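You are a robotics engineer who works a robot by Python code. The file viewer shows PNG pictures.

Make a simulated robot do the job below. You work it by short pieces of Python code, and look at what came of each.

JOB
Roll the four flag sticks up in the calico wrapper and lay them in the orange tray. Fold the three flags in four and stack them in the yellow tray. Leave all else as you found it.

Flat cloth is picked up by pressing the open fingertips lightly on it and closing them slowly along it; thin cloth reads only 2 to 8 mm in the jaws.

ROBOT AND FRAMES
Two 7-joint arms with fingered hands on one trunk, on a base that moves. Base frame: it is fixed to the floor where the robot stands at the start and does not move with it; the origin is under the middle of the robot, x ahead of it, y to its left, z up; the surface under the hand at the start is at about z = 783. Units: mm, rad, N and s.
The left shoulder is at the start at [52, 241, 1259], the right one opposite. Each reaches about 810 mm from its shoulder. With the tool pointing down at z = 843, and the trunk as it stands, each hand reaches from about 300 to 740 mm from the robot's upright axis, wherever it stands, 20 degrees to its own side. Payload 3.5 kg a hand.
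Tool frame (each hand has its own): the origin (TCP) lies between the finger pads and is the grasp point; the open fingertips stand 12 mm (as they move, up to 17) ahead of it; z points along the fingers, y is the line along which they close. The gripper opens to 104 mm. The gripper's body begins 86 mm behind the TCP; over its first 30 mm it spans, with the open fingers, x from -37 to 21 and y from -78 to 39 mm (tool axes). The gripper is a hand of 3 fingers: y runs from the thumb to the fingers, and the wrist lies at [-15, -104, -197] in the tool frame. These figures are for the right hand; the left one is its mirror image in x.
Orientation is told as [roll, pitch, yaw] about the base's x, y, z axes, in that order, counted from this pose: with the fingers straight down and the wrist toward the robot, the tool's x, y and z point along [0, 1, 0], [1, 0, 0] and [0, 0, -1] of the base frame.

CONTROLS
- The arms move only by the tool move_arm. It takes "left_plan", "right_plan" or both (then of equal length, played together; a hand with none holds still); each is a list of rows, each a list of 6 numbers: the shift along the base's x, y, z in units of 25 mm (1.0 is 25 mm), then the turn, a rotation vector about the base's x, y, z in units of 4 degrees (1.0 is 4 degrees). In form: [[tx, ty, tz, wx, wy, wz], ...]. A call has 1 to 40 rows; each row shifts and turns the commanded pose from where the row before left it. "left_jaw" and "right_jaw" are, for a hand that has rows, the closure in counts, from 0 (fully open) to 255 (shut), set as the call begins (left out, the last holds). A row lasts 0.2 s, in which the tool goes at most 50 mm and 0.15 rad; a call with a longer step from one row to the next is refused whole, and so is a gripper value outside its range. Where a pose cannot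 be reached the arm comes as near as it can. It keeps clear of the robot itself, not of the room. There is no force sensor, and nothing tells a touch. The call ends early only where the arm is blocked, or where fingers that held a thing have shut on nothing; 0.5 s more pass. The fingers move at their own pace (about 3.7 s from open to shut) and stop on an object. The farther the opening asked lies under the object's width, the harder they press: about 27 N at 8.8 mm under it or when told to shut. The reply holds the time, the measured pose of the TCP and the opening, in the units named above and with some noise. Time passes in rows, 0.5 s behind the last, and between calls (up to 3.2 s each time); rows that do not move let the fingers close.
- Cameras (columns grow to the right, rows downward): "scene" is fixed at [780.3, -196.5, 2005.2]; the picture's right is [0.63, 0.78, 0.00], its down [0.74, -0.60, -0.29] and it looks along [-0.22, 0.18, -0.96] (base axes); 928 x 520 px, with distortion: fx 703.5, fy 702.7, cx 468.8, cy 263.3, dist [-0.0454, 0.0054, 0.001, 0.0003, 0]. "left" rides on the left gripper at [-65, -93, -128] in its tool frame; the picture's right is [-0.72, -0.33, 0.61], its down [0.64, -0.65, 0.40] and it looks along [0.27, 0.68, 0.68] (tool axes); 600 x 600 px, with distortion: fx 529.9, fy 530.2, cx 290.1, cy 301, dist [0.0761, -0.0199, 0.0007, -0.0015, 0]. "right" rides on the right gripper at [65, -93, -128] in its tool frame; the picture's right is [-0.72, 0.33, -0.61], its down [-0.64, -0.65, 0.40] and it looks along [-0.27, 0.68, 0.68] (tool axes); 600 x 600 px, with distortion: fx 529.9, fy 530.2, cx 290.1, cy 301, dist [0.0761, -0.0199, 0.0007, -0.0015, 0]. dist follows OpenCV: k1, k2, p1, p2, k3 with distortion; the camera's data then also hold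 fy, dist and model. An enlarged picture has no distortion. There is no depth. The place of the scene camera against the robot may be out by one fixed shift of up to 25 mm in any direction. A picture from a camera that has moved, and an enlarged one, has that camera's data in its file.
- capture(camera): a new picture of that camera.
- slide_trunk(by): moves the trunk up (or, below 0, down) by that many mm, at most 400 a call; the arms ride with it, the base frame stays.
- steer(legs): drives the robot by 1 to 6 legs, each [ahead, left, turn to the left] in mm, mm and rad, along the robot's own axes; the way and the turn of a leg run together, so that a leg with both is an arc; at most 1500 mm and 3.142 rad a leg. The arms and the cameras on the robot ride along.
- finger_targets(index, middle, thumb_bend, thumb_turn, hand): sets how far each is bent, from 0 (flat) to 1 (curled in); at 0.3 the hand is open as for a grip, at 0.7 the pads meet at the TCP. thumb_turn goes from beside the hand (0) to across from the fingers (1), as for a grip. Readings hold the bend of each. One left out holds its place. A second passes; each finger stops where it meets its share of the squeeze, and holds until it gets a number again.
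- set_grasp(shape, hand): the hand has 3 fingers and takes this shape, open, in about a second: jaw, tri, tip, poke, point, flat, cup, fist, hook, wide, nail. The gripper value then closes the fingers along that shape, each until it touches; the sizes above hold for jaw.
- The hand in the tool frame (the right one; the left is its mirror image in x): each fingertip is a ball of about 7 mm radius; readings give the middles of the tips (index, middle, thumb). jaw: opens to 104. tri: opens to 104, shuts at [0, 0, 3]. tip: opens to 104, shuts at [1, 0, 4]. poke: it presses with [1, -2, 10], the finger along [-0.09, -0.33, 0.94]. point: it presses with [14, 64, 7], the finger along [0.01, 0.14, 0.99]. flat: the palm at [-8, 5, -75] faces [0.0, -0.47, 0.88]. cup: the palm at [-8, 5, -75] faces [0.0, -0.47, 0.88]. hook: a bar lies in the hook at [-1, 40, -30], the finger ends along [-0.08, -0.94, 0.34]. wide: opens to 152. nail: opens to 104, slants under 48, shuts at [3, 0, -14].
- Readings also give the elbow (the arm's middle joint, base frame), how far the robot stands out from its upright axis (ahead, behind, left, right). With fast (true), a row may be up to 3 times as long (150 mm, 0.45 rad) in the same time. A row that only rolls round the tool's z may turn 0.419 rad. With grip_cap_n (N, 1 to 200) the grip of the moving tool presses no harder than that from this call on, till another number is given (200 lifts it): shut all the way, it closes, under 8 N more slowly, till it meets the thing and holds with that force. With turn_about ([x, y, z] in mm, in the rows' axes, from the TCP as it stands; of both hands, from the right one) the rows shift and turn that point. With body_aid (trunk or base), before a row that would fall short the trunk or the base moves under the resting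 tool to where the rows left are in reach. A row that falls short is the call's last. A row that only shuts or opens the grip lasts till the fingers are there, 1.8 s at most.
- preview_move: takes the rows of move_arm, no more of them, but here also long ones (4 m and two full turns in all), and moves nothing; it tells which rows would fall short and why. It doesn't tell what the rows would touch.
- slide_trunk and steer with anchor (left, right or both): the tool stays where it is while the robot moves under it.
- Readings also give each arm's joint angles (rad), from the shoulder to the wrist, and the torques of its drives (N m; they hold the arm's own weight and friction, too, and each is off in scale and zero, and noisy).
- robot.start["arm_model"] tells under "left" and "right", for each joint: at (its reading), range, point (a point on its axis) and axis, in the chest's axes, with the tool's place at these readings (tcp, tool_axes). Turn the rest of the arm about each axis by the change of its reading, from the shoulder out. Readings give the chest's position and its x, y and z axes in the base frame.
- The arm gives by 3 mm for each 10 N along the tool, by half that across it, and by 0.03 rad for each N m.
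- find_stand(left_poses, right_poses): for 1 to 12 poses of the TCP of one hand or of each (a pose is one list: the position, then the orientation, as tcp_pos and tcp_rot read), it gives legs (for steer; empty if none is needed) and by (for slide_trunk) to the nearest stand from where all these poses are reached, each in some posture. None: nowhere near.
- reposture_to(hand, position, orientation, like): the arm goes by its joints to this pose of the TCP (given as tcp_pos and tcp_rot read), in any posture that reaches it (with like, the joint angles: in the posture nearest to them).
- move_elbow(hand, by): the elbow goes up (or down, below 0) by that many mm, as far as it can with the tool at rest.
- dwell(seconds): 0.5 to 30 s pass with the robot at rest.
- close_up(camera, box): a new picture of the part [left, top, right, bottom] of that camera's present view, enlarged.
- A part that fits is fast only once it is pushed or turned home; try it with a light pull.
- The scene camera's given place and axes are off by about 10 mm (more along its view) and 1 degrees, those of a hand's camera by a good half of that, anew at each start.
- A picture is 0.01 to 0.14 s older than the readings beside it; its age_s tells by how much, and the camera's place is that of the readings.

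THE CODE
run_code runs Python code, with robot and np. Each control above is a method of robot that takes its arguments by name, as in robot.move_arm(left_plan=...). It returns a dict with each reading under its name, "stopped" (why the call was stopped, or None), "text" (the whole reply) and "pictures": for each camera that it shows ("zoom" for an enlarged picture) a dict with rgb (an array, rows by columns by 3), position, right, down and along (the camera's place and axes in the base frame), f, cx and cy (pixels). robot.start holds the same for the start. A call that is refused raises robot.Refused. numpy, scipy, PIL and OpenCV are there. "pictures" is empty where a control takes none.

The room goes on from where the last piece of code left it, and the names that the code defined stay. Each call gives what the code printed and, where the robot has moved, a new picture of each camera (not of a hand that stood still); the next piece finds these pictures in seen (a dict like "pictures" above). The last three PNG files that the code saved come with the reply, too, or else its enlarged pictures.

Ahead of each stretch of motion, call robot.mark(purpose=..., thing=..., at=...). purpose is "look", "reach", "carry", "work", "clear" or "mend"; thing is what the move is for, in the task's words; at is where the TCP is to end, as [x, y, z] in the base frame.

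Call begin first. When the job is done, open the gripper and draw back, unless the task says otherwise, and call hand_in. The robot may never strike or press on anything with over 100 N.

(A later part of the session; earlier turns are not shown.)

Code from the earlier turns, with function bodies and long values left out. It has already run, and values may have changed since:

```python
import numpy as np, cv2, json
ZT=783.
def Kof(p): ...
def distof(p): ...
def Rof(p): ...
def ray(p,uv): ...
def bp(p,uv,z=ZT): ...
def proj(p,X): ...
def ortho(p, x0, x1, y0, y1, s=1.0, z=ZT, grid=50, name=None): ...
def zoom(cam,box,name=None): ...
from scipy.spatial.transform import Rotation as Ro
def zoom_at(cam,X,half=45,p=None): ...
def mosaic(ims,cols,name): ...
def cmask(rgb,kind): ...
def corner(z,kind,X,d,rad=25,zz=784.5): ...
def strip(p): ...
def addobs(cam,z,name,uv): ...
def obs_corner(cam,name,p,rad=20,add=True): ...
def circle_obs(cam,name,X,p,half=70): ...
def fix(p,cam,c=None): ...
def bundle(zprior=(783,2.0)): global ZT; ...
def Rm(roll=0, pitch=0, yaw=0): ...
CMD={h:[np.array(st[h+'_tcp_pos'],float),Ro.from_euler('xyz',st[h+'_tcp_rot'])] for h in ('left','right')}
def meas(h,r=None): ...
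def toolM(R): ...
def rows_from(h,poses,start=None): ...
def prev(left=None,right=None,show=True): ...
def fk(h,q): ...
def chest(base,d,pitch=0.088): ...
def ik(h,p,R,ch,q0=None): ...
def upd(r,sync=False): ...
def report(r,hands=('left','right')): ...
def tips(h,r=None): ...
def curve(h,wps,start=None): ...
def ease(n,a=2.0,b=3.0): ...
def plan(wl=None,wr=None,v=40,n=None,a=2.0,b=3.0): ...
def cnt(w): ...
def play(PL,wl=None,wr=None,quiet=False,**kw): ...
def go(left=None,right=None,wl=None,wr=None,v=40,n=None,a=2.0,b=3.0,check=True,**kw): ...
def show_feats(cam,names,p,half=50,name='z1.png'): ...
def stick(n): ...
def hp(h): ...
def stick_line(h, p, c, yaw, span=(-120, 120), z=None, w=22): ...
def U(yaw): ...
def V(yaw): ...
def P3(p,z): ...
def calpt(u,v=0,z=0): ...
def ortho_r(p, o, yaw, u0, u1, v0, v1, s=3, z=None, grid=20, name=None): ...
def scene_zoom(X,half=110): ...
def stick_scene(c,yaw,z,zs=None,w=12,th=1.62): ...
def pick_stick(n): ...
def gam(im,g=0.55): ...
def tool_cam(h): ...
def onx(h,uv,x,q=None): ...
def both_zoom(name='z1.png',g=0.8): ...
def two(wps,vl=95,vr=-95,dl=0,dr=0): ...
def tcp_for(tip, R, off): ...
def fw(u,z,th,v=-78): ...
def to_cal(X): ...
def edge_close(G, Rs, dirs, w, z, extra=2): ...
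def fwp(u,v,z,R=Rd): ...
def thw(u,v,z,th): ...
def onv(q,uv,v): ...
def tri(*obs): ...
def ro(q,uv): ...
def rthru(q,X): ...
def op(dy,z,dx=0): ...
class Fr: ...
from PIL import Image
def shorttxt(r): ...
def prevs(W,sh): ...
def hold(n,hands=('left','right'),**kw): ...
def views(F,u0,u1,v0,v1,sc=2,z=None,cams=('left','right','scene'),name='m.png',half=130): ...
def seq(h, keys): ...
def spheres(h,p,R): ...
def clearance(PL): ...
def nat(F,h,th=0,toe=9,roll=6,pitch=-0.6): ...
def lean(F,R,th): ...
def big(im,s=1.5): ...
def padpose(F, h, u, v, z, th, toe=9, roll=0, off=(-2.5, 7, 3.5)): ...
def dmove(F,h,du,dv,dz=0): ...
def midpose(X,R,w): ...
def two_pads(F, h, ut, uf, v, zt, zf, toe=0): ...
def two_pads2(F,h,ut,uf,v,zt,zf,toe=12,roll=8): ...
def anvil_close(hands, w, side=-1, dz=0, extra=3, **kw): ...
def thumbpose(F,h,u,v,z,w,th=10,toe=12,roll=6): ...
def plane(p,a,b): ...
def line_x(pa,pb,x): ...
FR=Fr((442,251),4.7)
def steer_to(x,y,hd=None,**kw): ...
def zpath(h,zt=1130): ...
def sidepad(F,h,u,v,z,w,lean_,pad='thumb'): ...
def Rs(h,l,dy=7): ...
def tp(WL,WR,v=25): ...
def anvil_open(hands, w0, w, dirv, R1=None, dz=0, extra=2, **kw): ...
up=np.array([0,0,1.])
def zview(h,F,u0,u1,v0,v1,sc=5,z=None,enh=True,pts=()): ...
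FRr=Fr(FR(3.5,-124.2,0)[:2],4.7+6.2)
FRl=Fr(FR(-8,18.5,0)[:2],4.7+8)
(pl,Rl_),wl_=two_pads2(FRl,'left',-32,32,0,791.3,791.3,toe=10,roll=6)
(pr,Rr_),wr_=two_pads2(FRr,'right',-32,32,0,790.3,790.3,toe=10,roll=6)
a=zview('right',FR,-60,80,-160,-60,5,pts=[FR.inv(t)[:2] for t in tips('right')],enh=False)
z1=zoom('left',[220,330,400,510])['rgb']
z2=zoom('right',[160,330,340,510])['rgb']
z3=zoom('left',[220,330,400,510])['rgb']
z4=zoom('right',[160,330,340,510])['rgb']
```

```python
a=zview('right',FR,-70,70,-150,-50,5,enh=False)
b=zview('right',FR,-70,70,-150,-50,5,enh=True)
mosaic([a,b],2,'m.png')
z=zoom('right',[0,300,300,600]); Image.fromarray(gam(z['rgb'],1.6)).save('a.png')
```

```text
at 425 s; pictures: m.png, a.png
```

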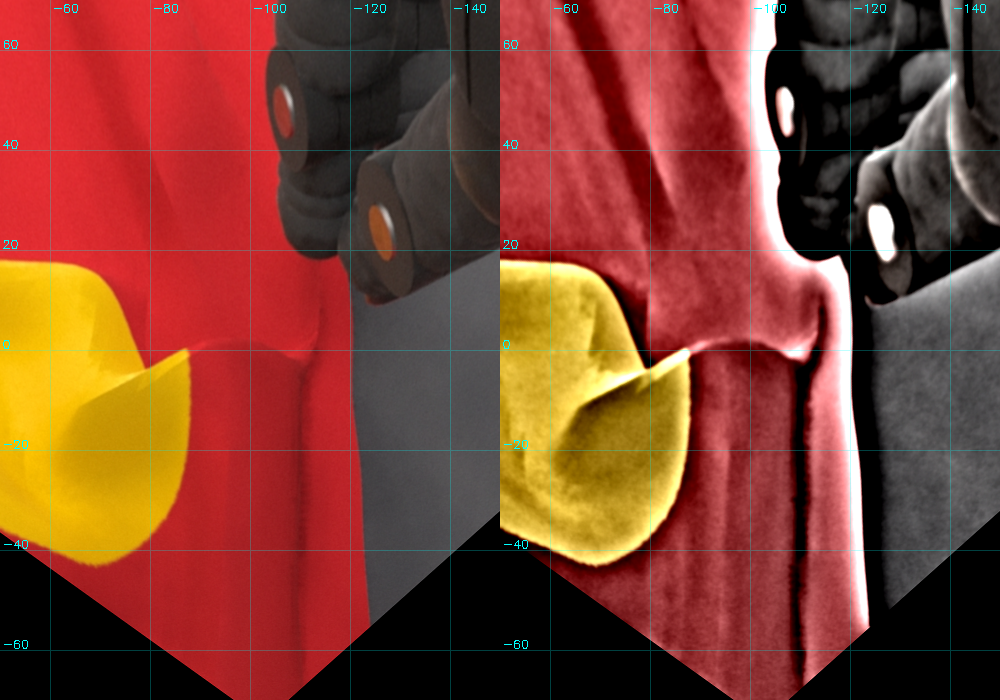

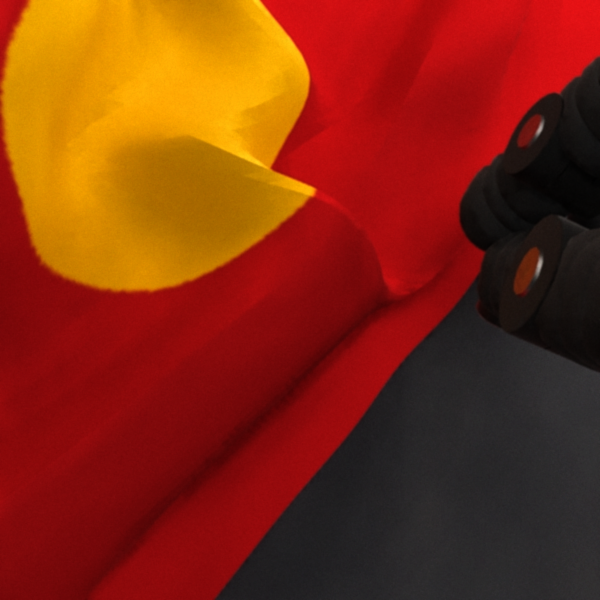

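```python
FRr=Fr(FR(-17,-118.2,0)[:2],4.7+1.8)
(pr,Rr_),wr_=two_pads2(FRr,'right',-37,37,0,789.8,791.2,toe=8.5,roll=6)
print(FR.inv(pr),wr_)
robot.mark(purpose='mend',thing='red flag',at=[float(x) for x in pr])
PLr=seq('right',[(8,pr+30*up,Rr_),(2,pr+12*up,Rr_),(3,pr,Rr_)]); print(clearance({'right':PLr}),shorttxt(prev(None,PLr,show=False)))
play({'right':PLr},wr=wr_)
print(np.round([FR.inv(t) for t in tips('right')],1))
a=zview('right',FR,-80,60,-150,-50,5,pts=[FR.inv(t)[:2] for t in tips('right')],enh=False)
mosaic([a,gam(hp('right')['rgb'],1.4)],2,'m.png')
```

```text
[ -17.64115925 -113.09796445  794.25548749] 59.513242058431686
[16, 14, 12, 10, 9, 7, 6, 5, 6, 9, 11, 13, 15] OK
right t=428.2 [433.6 137.9 796.1] rpy [ 6.3 -2.  15.1] err [-0.1  1.1  1.8] w 59.6 tips [[467.7, 153.9, 794.3], [472.0, 137.1, 791.9], [395.9, 128.3, 792.2]] elbow [392.0, -192.0, 1055.0]
[[  17.7  -98.9  794.3]
 [  20.6 -116.   791.9]
 [ -56.  -118.6  792.2]]
at 428 s; pictures: scene, right, m.png
```

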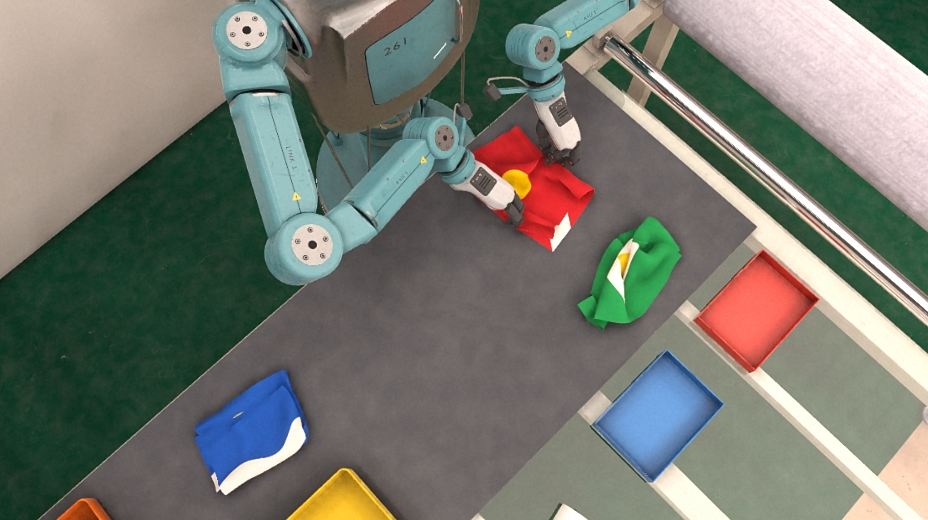

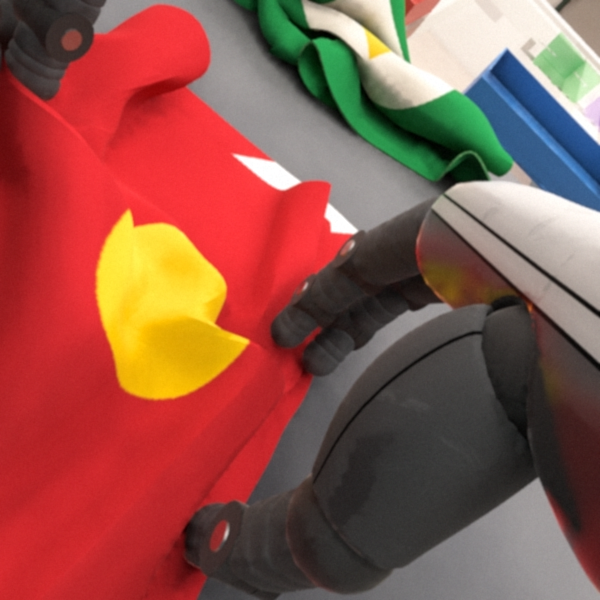

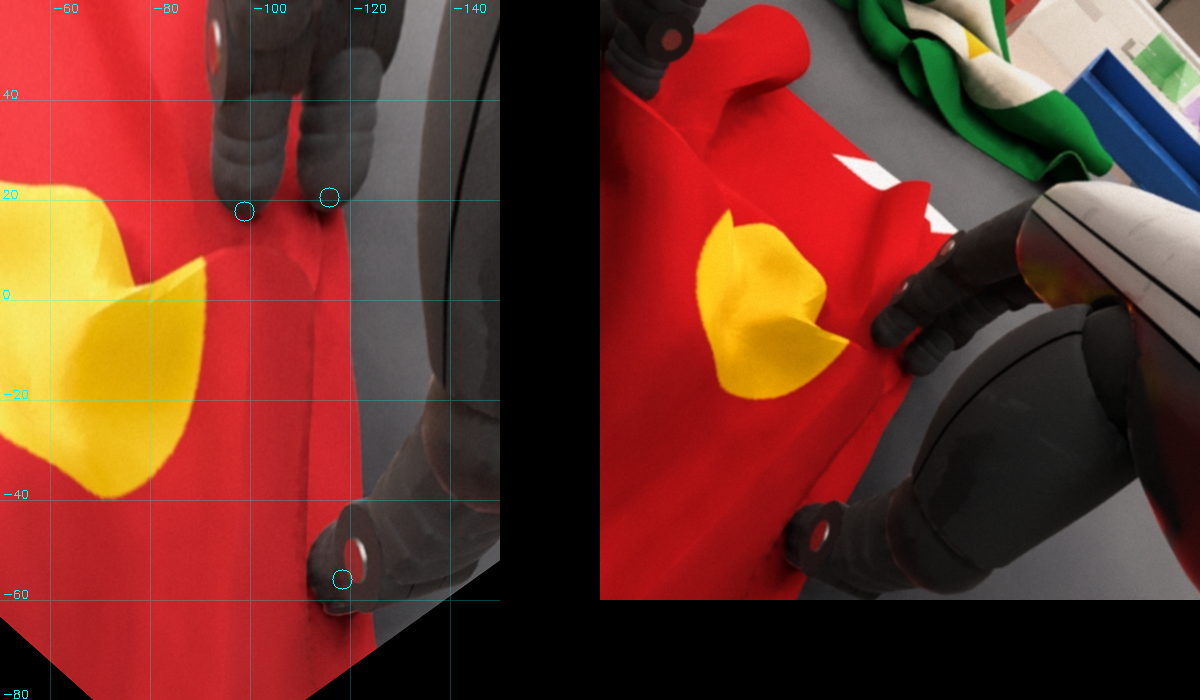

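```python
anvil_close(('right',),59.5,side=+1,dz=0,extra=3)
z2=zoom('right',[130,300,370,540])['rgb']
sc_=FR.view(scene_zoom(FR(0,-40,ZT),150),-150,160,-190,120,sc=2)
mosaic([gam(z2,1.2),sc_],2,'m.png')
```

```text
right t=431.5 [458.1 145.2 797.4] rpy [ 6.4 -1.8 15.2] err [-1.4  1.4  3.1] w 0.2 tips [[456.4, 150.1, 795.1], [465.3, 136.5, 791.9], [442.1, 142.2, 794.0]] elbow [397.0, -187.0, 1063.0]
at 432 s; pictures: scene, right, m.png
```

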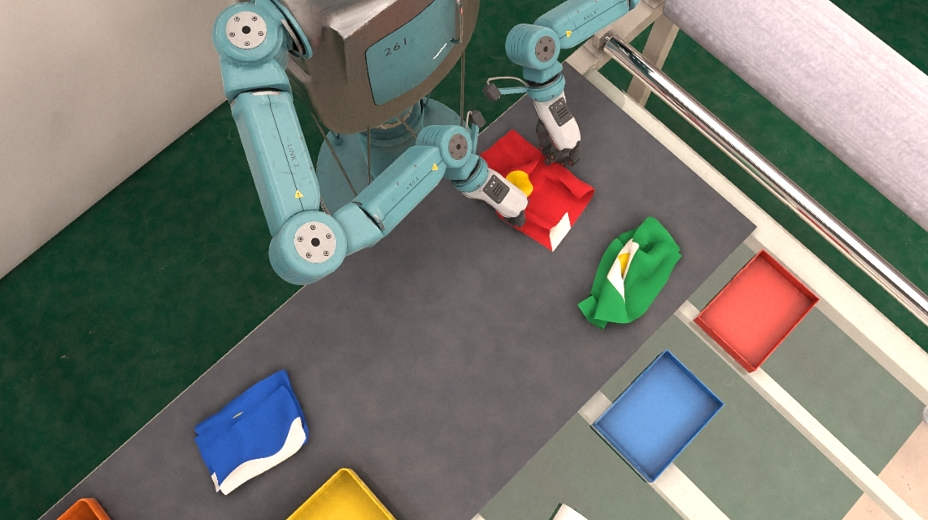

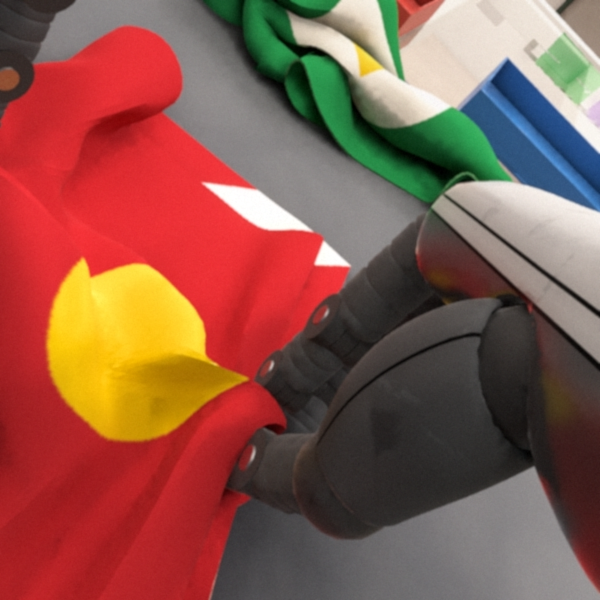

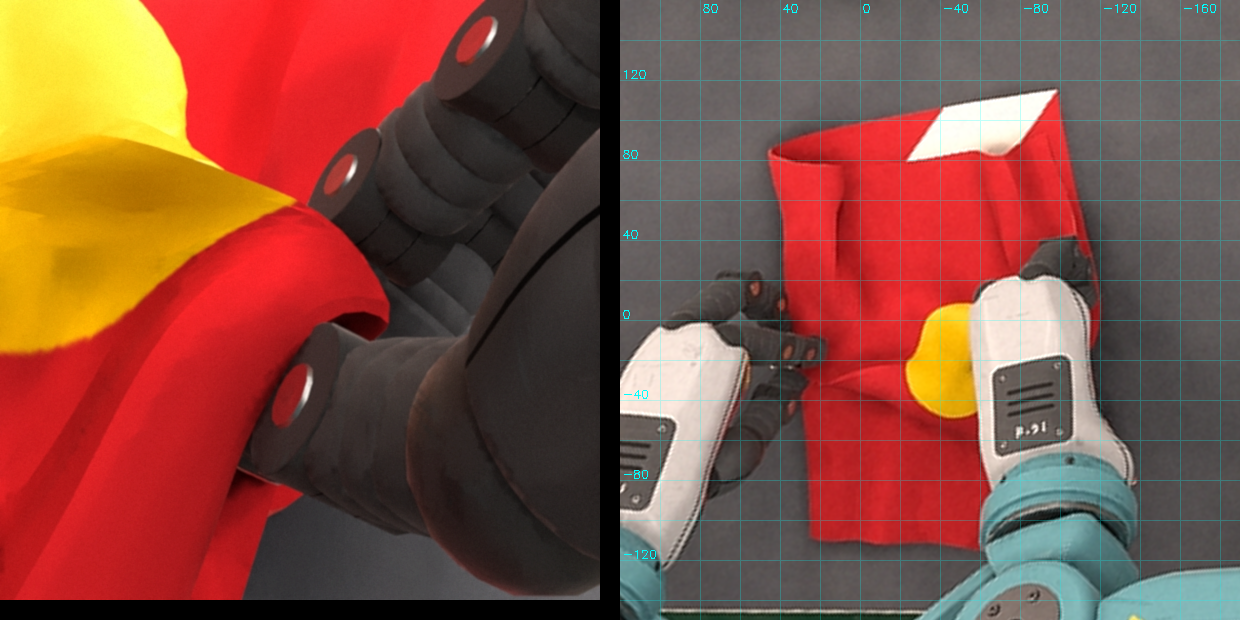

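```python
robot.mark(purpose='work',thing='red flag',at=[float(x) for x in FR(0,-112,845)])
pL=FR.inv(CMD['left'][0]); pR=FR.inv(CMD['right'][0]); print(pL,pR)
go([FR(pL[0],pL[1]+2,845)],[FR(pR[0]-2,pR[1]-3,845)],v=10)
z2=zoom('right',[100,280,400,580])['rgb']; z1=zoom('left',[200,280,500,580])['rgb']
sc_=FR.view(scene_zoom(FR(0,-40,ZT),150),-150,160,-190,120,sc=2)
mosaic([gam(z1,1.2),gam(z2,1.2),sc_],2,'m.png')
```

```text
[ -7.75870066  13.26613985 825.05686297] [   8.67776552 -108.3150052   794.25548749]
left t=433.5 [433.3 266.7 844.7] rpy [-6.  -1.   2.8] err [ 0.3  1.1 -0.3] w 0.0 tips [[435.0, 259.0, 841.3], [444.6, 277.8, 839.4], [422.9, 266.1, 841.1]] elbow [307.0, 575.0, 1008.0]
right t=433.5 [456.4 141.8 845.1] rpy [ 6.3 -1.8 15.1] err [-1.4  1.2  0.1] w 0.0 tips [[457.7, 147.2, 841.7], [459.0, 131.4, 841.8], [443.5, 138.4, 841.9]] elbow [400.0, -194.0, 1092.0]
at 434 s; pictures: scene, right, left, m.png
```

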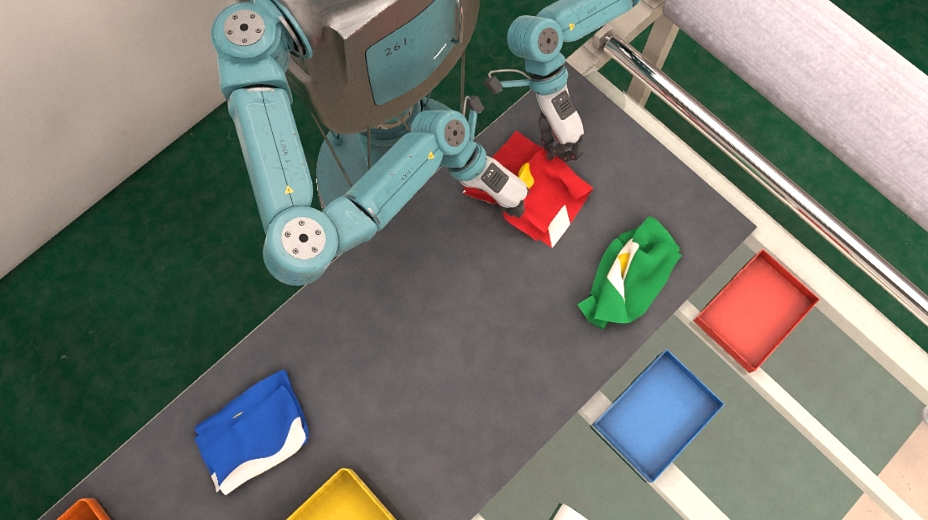

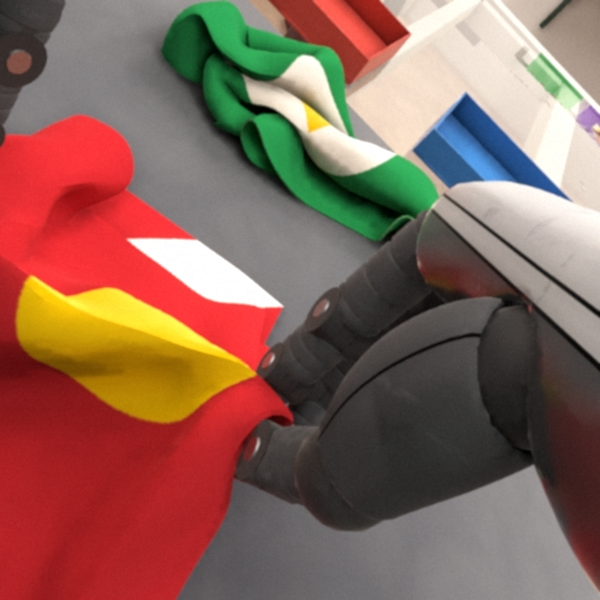

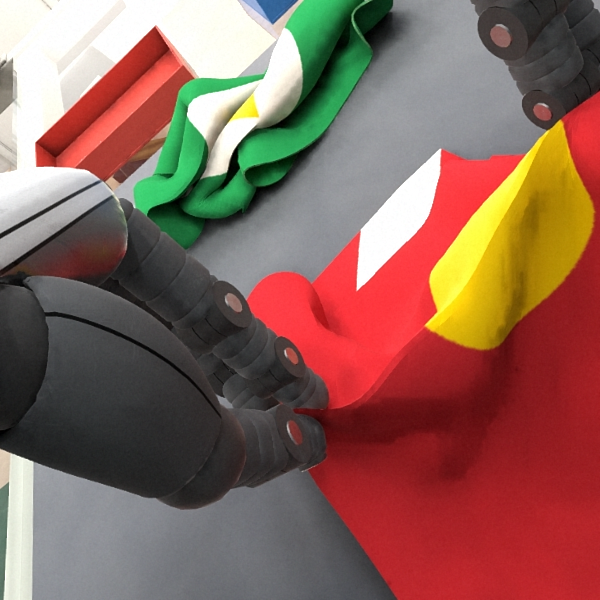

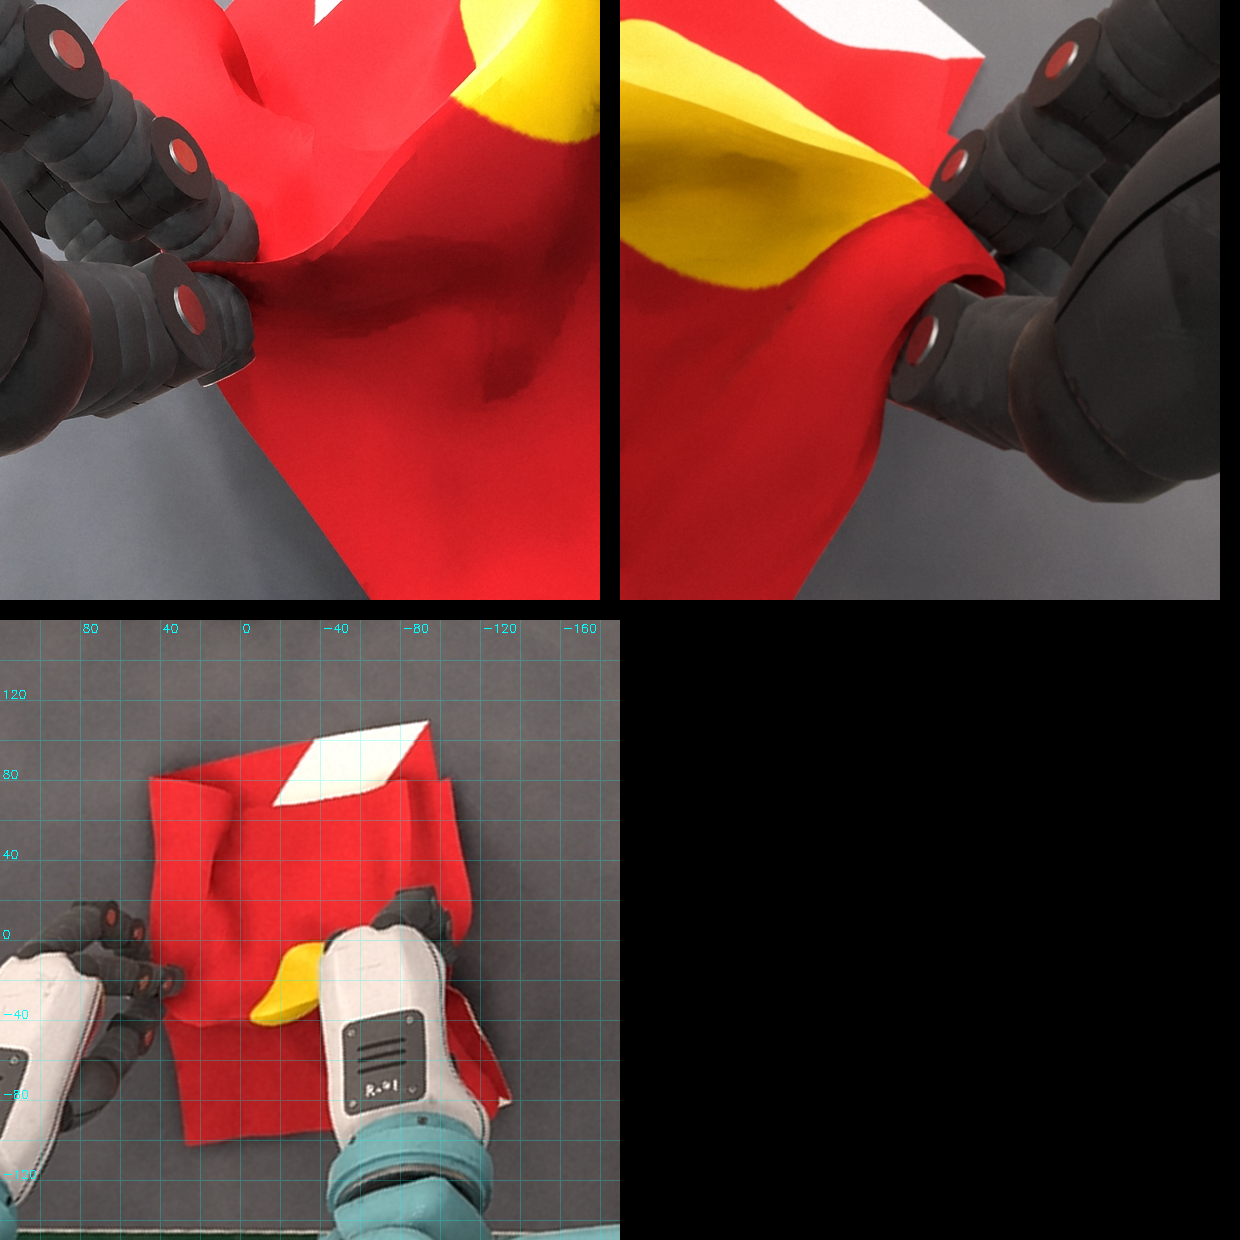

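```python
go([FR(pL[0],pL[1]+5,885)],[FR(pR[0]-6,pR[1]-6,885)],v=12)
z=scene_zoom(FR(0,-60,ZT+40),70); Image.fromarray(z['rgb']).save('a.png')
views(FR,-150,160,-190,120,sc=2,cams=('scene',),half=150)
```

```text
left t=435.2 [432.9 269.9 884.2] rpy [-6.  -1.   2.8] err [ 0.1  1.3 -0.8] w 0.0 tips [[434.6, 262.2, 880.8], [442.4, 280.9, 879.1], [422.5, 269.3, 880.6]] elbow [316.0, 576.0, 1029.0]
right t=435.2 [453.4 138.  884.8] rpy [ 6.3 -1.8 15.1] err [-0.6  0.7 -0.2] w 0.0 tips [[454.7, 143.4, 881.4], [456.0, 127.6, 881.5], [440.5, 134.6, 881.6]] elbow [400.0, -200.0, 1114.0]
at 436 s; pictures: scene, right, left, a.png, m.png
```

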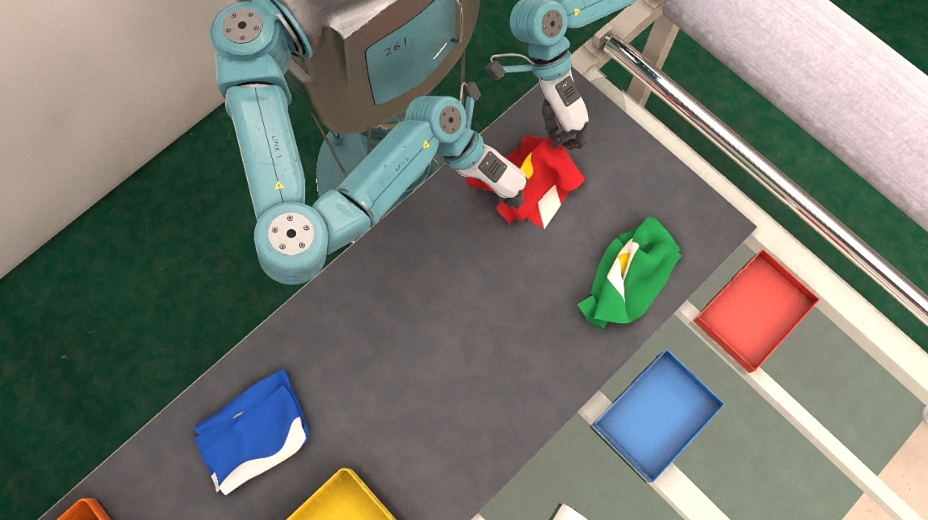

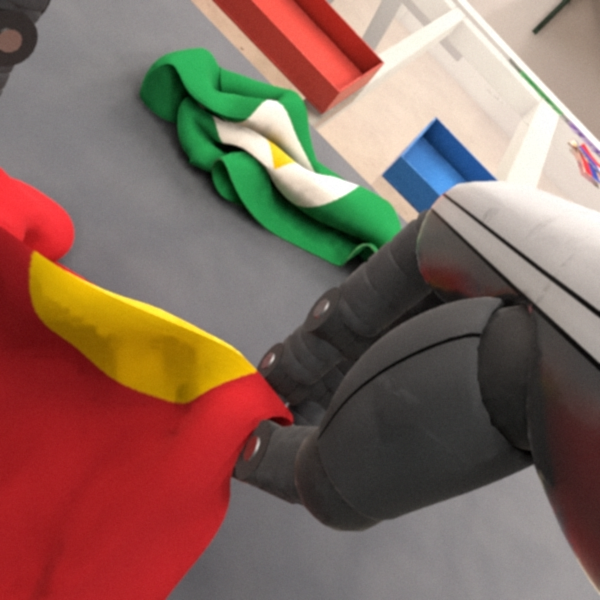

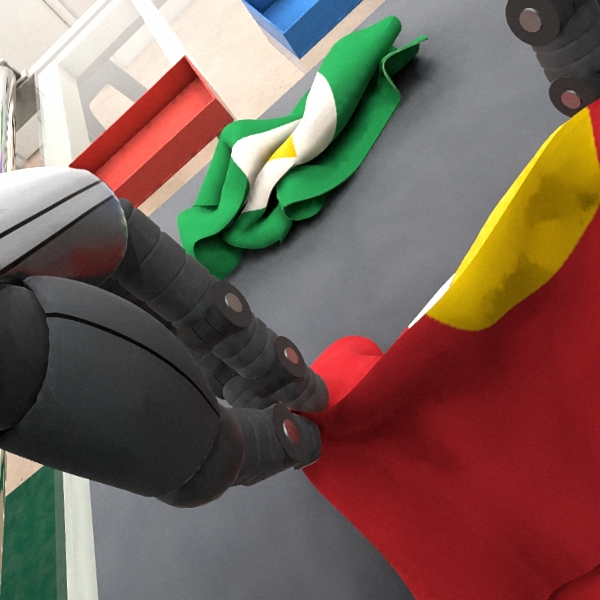

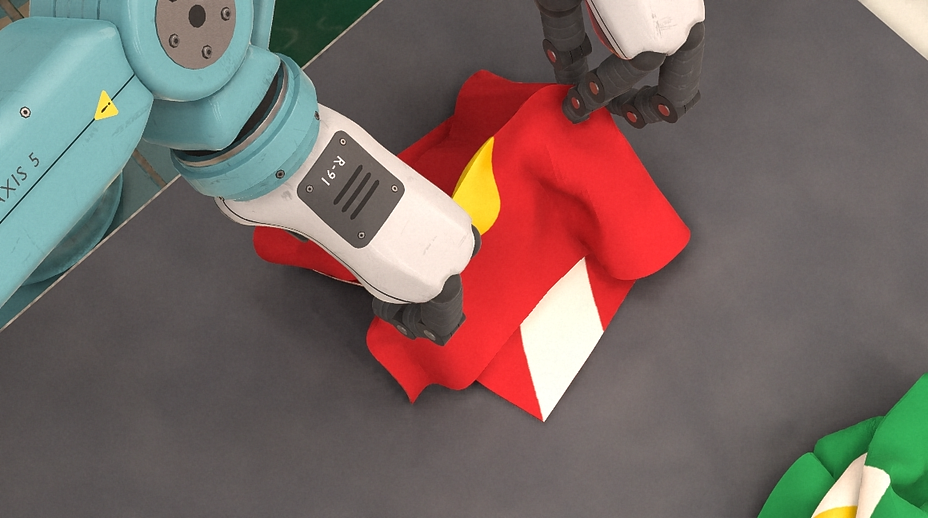

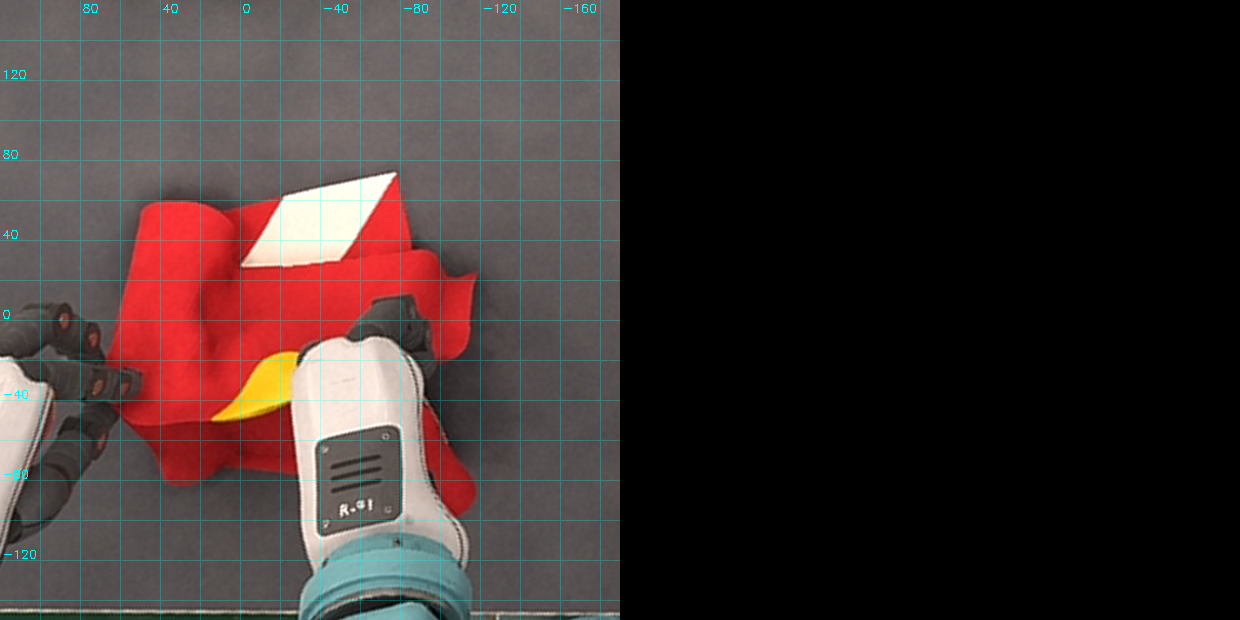

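```python
robot.mark(purpose='mend',thing='red flag',at=[float(x) for x in FR(-16,-76,797)])
WL=[FR(-10,40,ZT+84),FR(-22,55,ZT+58)]
WR=[FR(18,-92,ZT+96),FR(14,-77,ZT+66)]
PL,n,t,c=tp(WL,WR,v=14); print(n,t,clearance(PL))
play(PL)
z=scene_zoom(FR(0,-30,ZT+30),80); Image.fromarray(z['rgb']).save('a.png')
views(FR,-150,160,-190,120,sc=2,cams=('left','right','scene'),half=150)
```

```text
8 OK [8, 9, 11, 11, 12, 13, 14, 15]
left t=437.6 [416.1 305.3 840.8] rpy [-6.1 -1.   2.8] err [ 0.5  1.3 -0.6] w 0.0 tips [[417.8, 297.6, 837.4], [424.4, 316.9, 837.1], [406.8, 306.6, 837.8]] elbow [276.0, 614.0, 1019.0]
right t=437.6 [461.1 176.5 849.5] rpy [ 6.3 -1.8 15.1] err [-1.2  1.1  0.1] w 0.0 tips [[462.4, 181.9, 846.1], [463.7, 166.1, 846.2], [448.2, 173.1, 846.3]] elbow [413.0, -159.0, 1091.0]
at 438 s; pictures: scene, right, left, a.png, m.png
```

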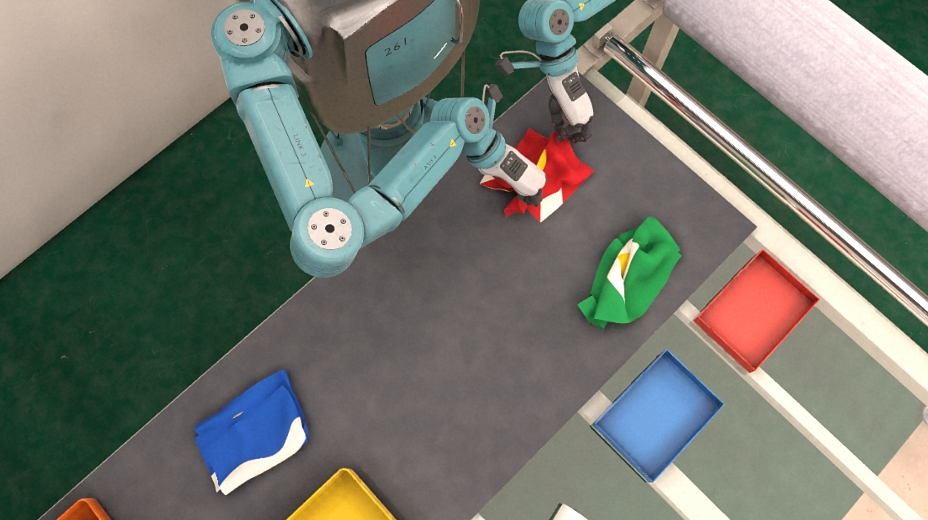

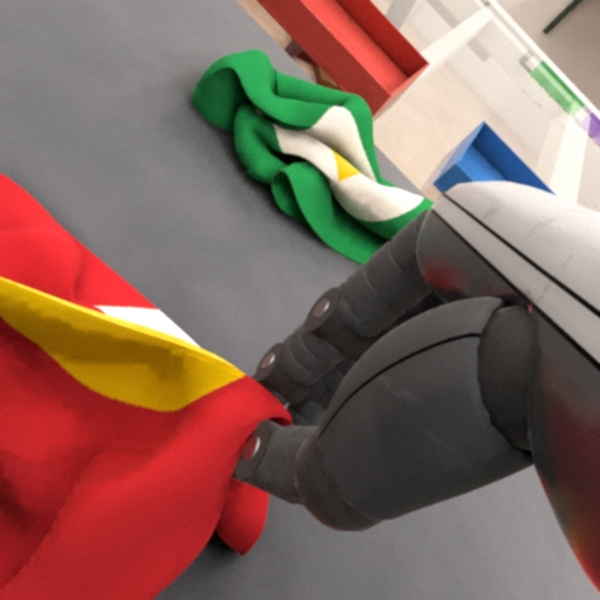

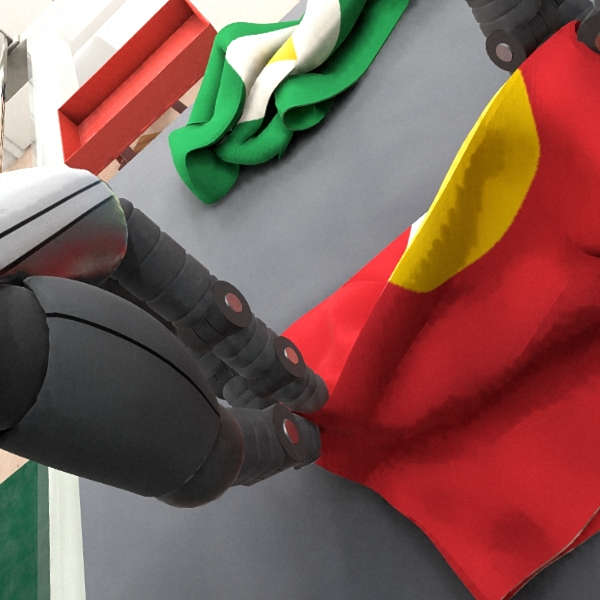

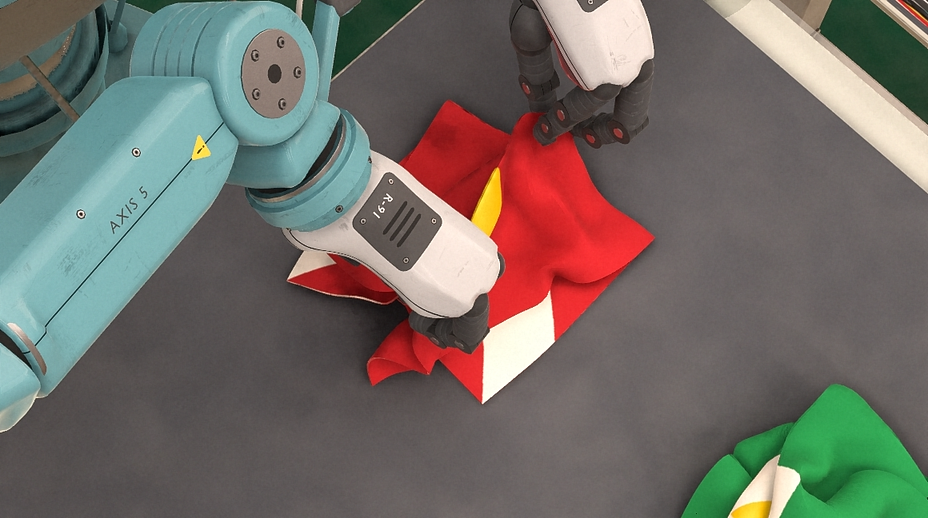

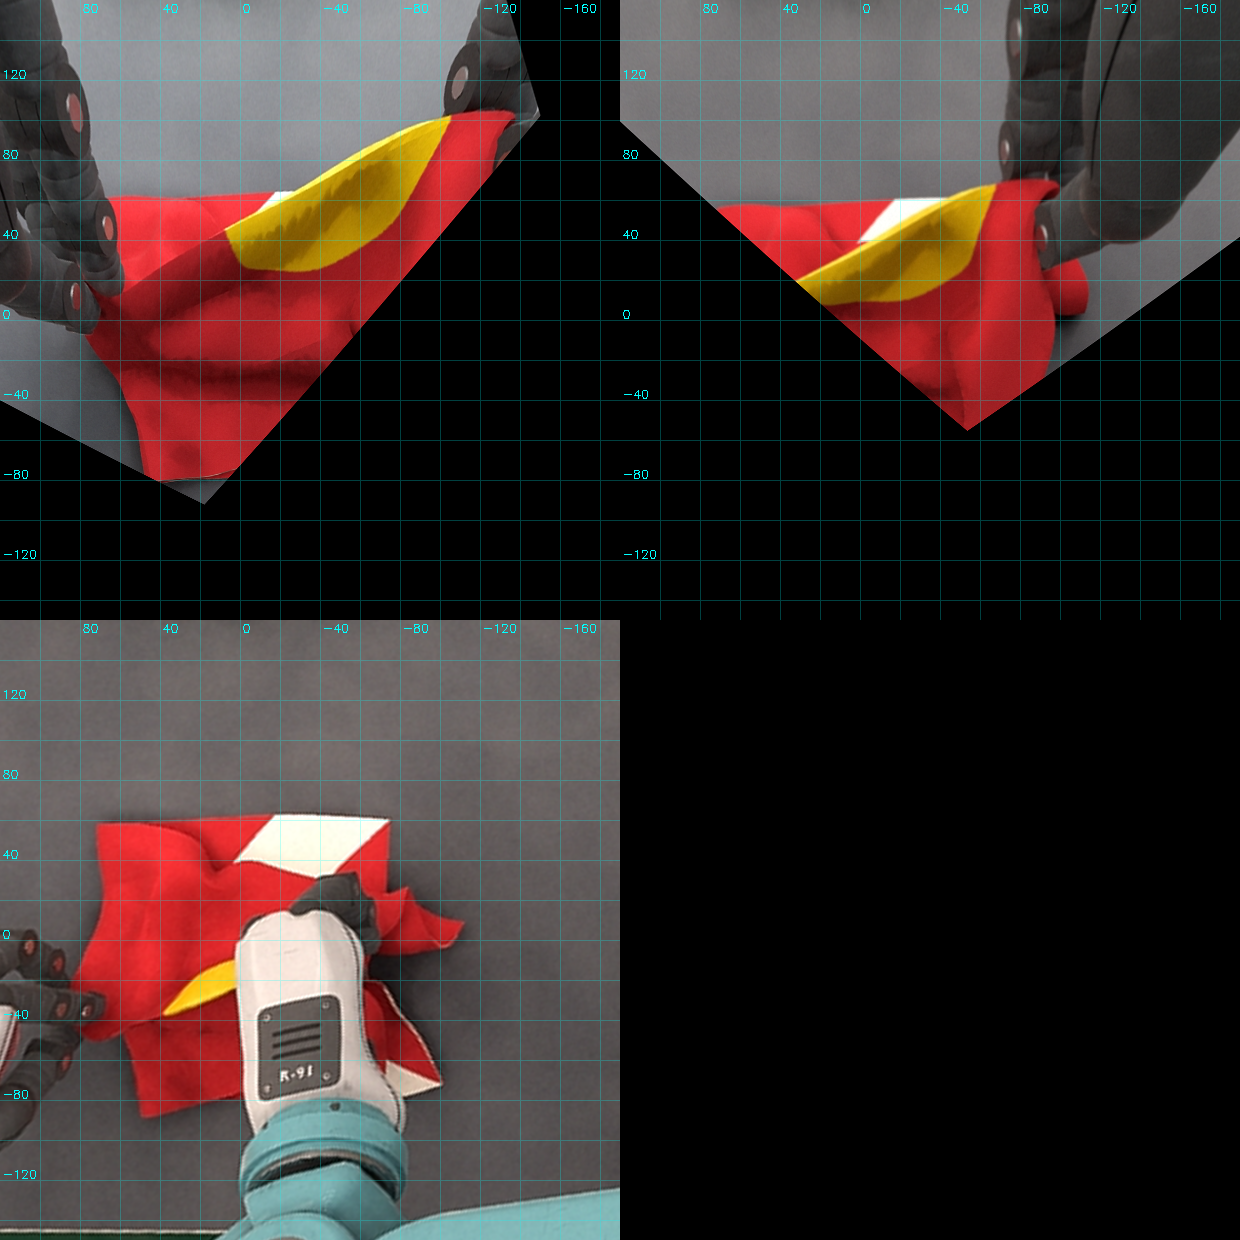

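```python
WL=[FR(-18,57,ZT+70),FR(-10,60,ZT+80)]
WR=[FR(16,-76,ZT+112),FR(46,-64,ZT+124)]
PL,n,t,c=tp(WL,WR,v=14); print(n,t,clearance(PL),[round(np.linalg.norm(a[0]-b[0])) for a,b in zip(PL['left'],PL['right'])])
if c>=8 and t=='OK':
    play(PL)
    z=scene_zoom(FR(0,-30,ZT+30),80); Image.fromarray(z['rgb']).save('a.png')
    views(FR,-150,160,-190,120,sc=2,cams=('left','right','scene'),half=150)
```

```text
9 OK [15, 16, 19, 23, 27, 30, 32, 33, 33] [137, 138, 140, 142, 144, 144, 143, 143, 143]
left t=439.8 [427.1 310.8 863.2] rpy [-6.1 -1.   2.8] err [-0.   0.8 -0.2] w 0.0 tips [[428.8, 303.1, 859.8], [434.6, 322.1, 859.7], [417.8, 312.1, 860.2]] elbow [280.0, 618.0, 1031.0]
right t=439.8 [492.1 192.  907. ] rpy [ 6.2 -1.8 15.1] err [-1.   1.  -0.4] w 0.0 tips [[493.4, 197.4, 903.6], [494.7, 181.6, 903.7], [479.2, 188.6, 903.8]] elbow [418.0, -150.0, 1126.0]
at 440 s; pictures: scene, right, left, a.png, m.png
```

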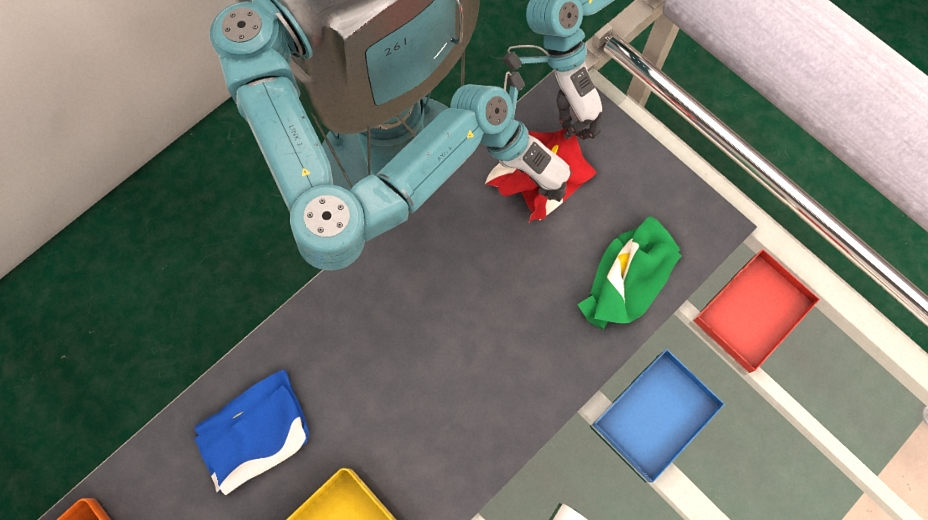

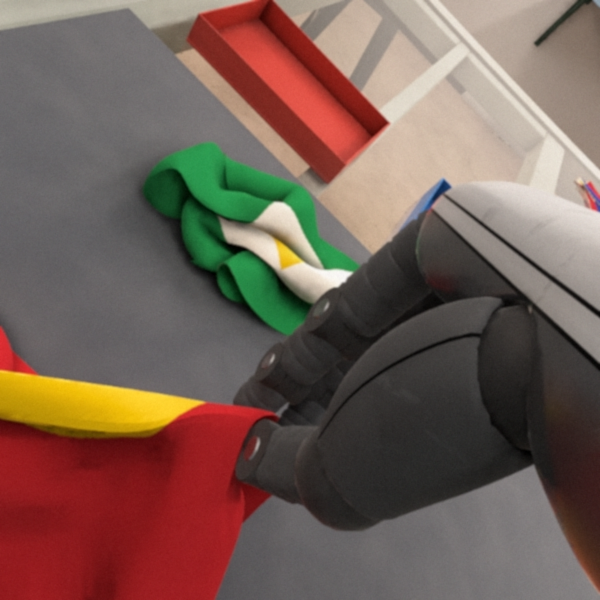

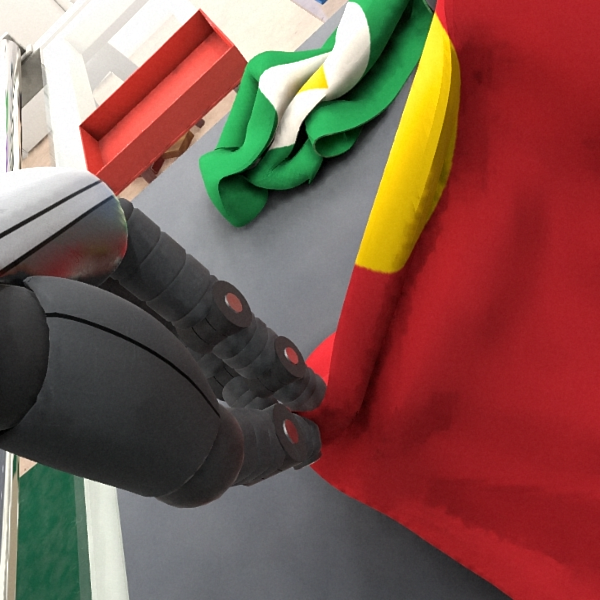

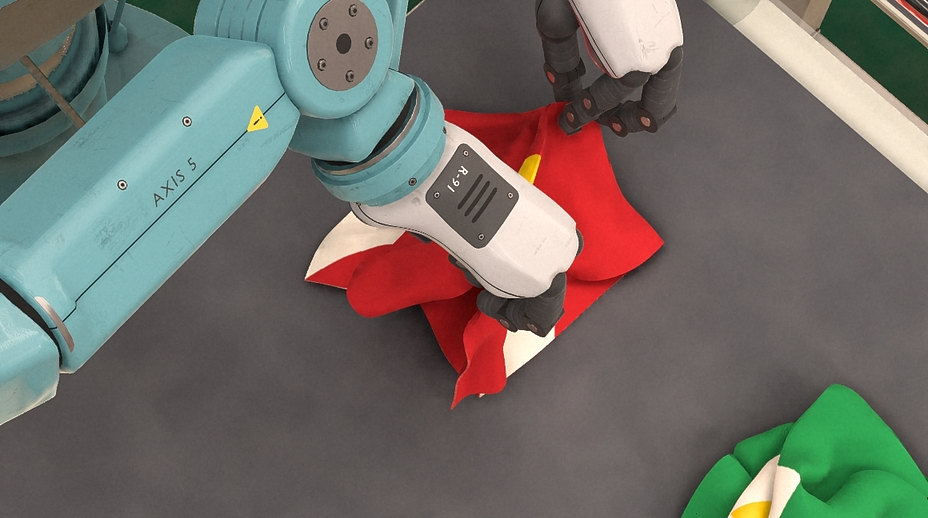

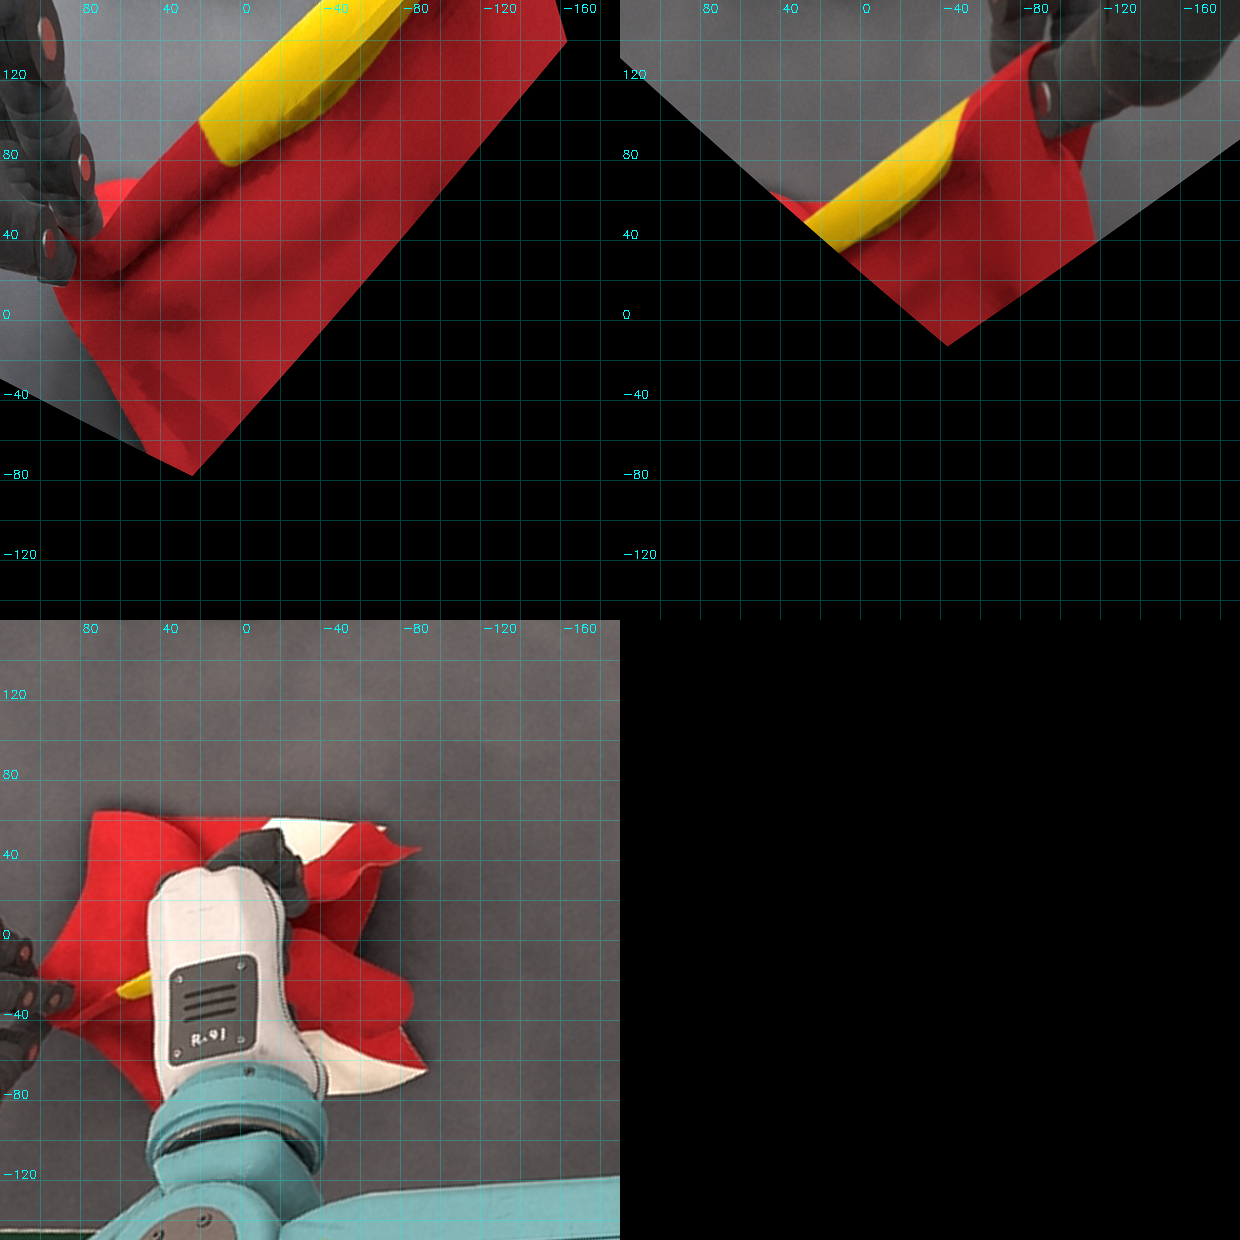

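```python
def rollx(h,deg):  # tip the hand's top outward by deg
    return Ro.from_rotvec(np.radians(deg)*(-1 if h=='left' else 1)*U(FR.y))*CMD[h][1]
RL1=rollx('left',3); RR1=rollx('right',3)
WL=[(FR(-16,68,ZT+70),RL1),(FR(-28,72,ZT+54),RL1),(FR(-38,72,ZT+36),RL1),(FR(-42,72,ZT+24),RL1)]
WR=[(FR(38,-50,ZT+100),RR1),(FR(8,-52,ZT+76),RR1),(FR(-22,-55,ZT+44),RR1),(FR(-36,-57,ZT+24),RR1)]
PL,n,t,c=tp(WL,WR,v=14); print(n,t,clearance(PL),[round(np.linalg.norm(a[0]-b[0])) for a,b in zip(PL['left'],PL['right'])])
if c>=8 and t=='OK':
    play(PL)
    z=scene_zoom(FR(0,-10,ZT+10),80); Image.fromarray(z['rgb']).save('a.png')
    views(FR,-150,160,-190,120,sc=2,cams=('left','right','scene'),half=150)
```

```text
13 OK [32, 30, 27, 25, 23, 21, 19, 18, 17, 17, 17, 18, 18] [141, 136, 131, 130, 130, 130, 129, 129, 128, 128, 129, 129, 129]
left t=443.3 [394.1 320.4 807.4] rpy [-8.9 -1.1  2.9] err [-0.1  1.1  0. ] w 0.0 tips [[395.9, 312.5, 804.4], [401.6, 331.5, 803.4], [384.6, 321.9, 803.9]] elbow [237.0, 636.0, 1005.0]
right t=443.3 [410.  191.8 807.6] rpy [ 9.1 -2.3 15. ] err [-0.8  0.6  0.2] w 0.0 tips [[411.3, 197.4, 804.5], [412.6, 181.6, 803.8], [397.1, 188.6, 804.3]] elbow [408.0, -140.0, 1048.9]
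at 443 s; pictures: scene, right, left, a.png, m.png
```

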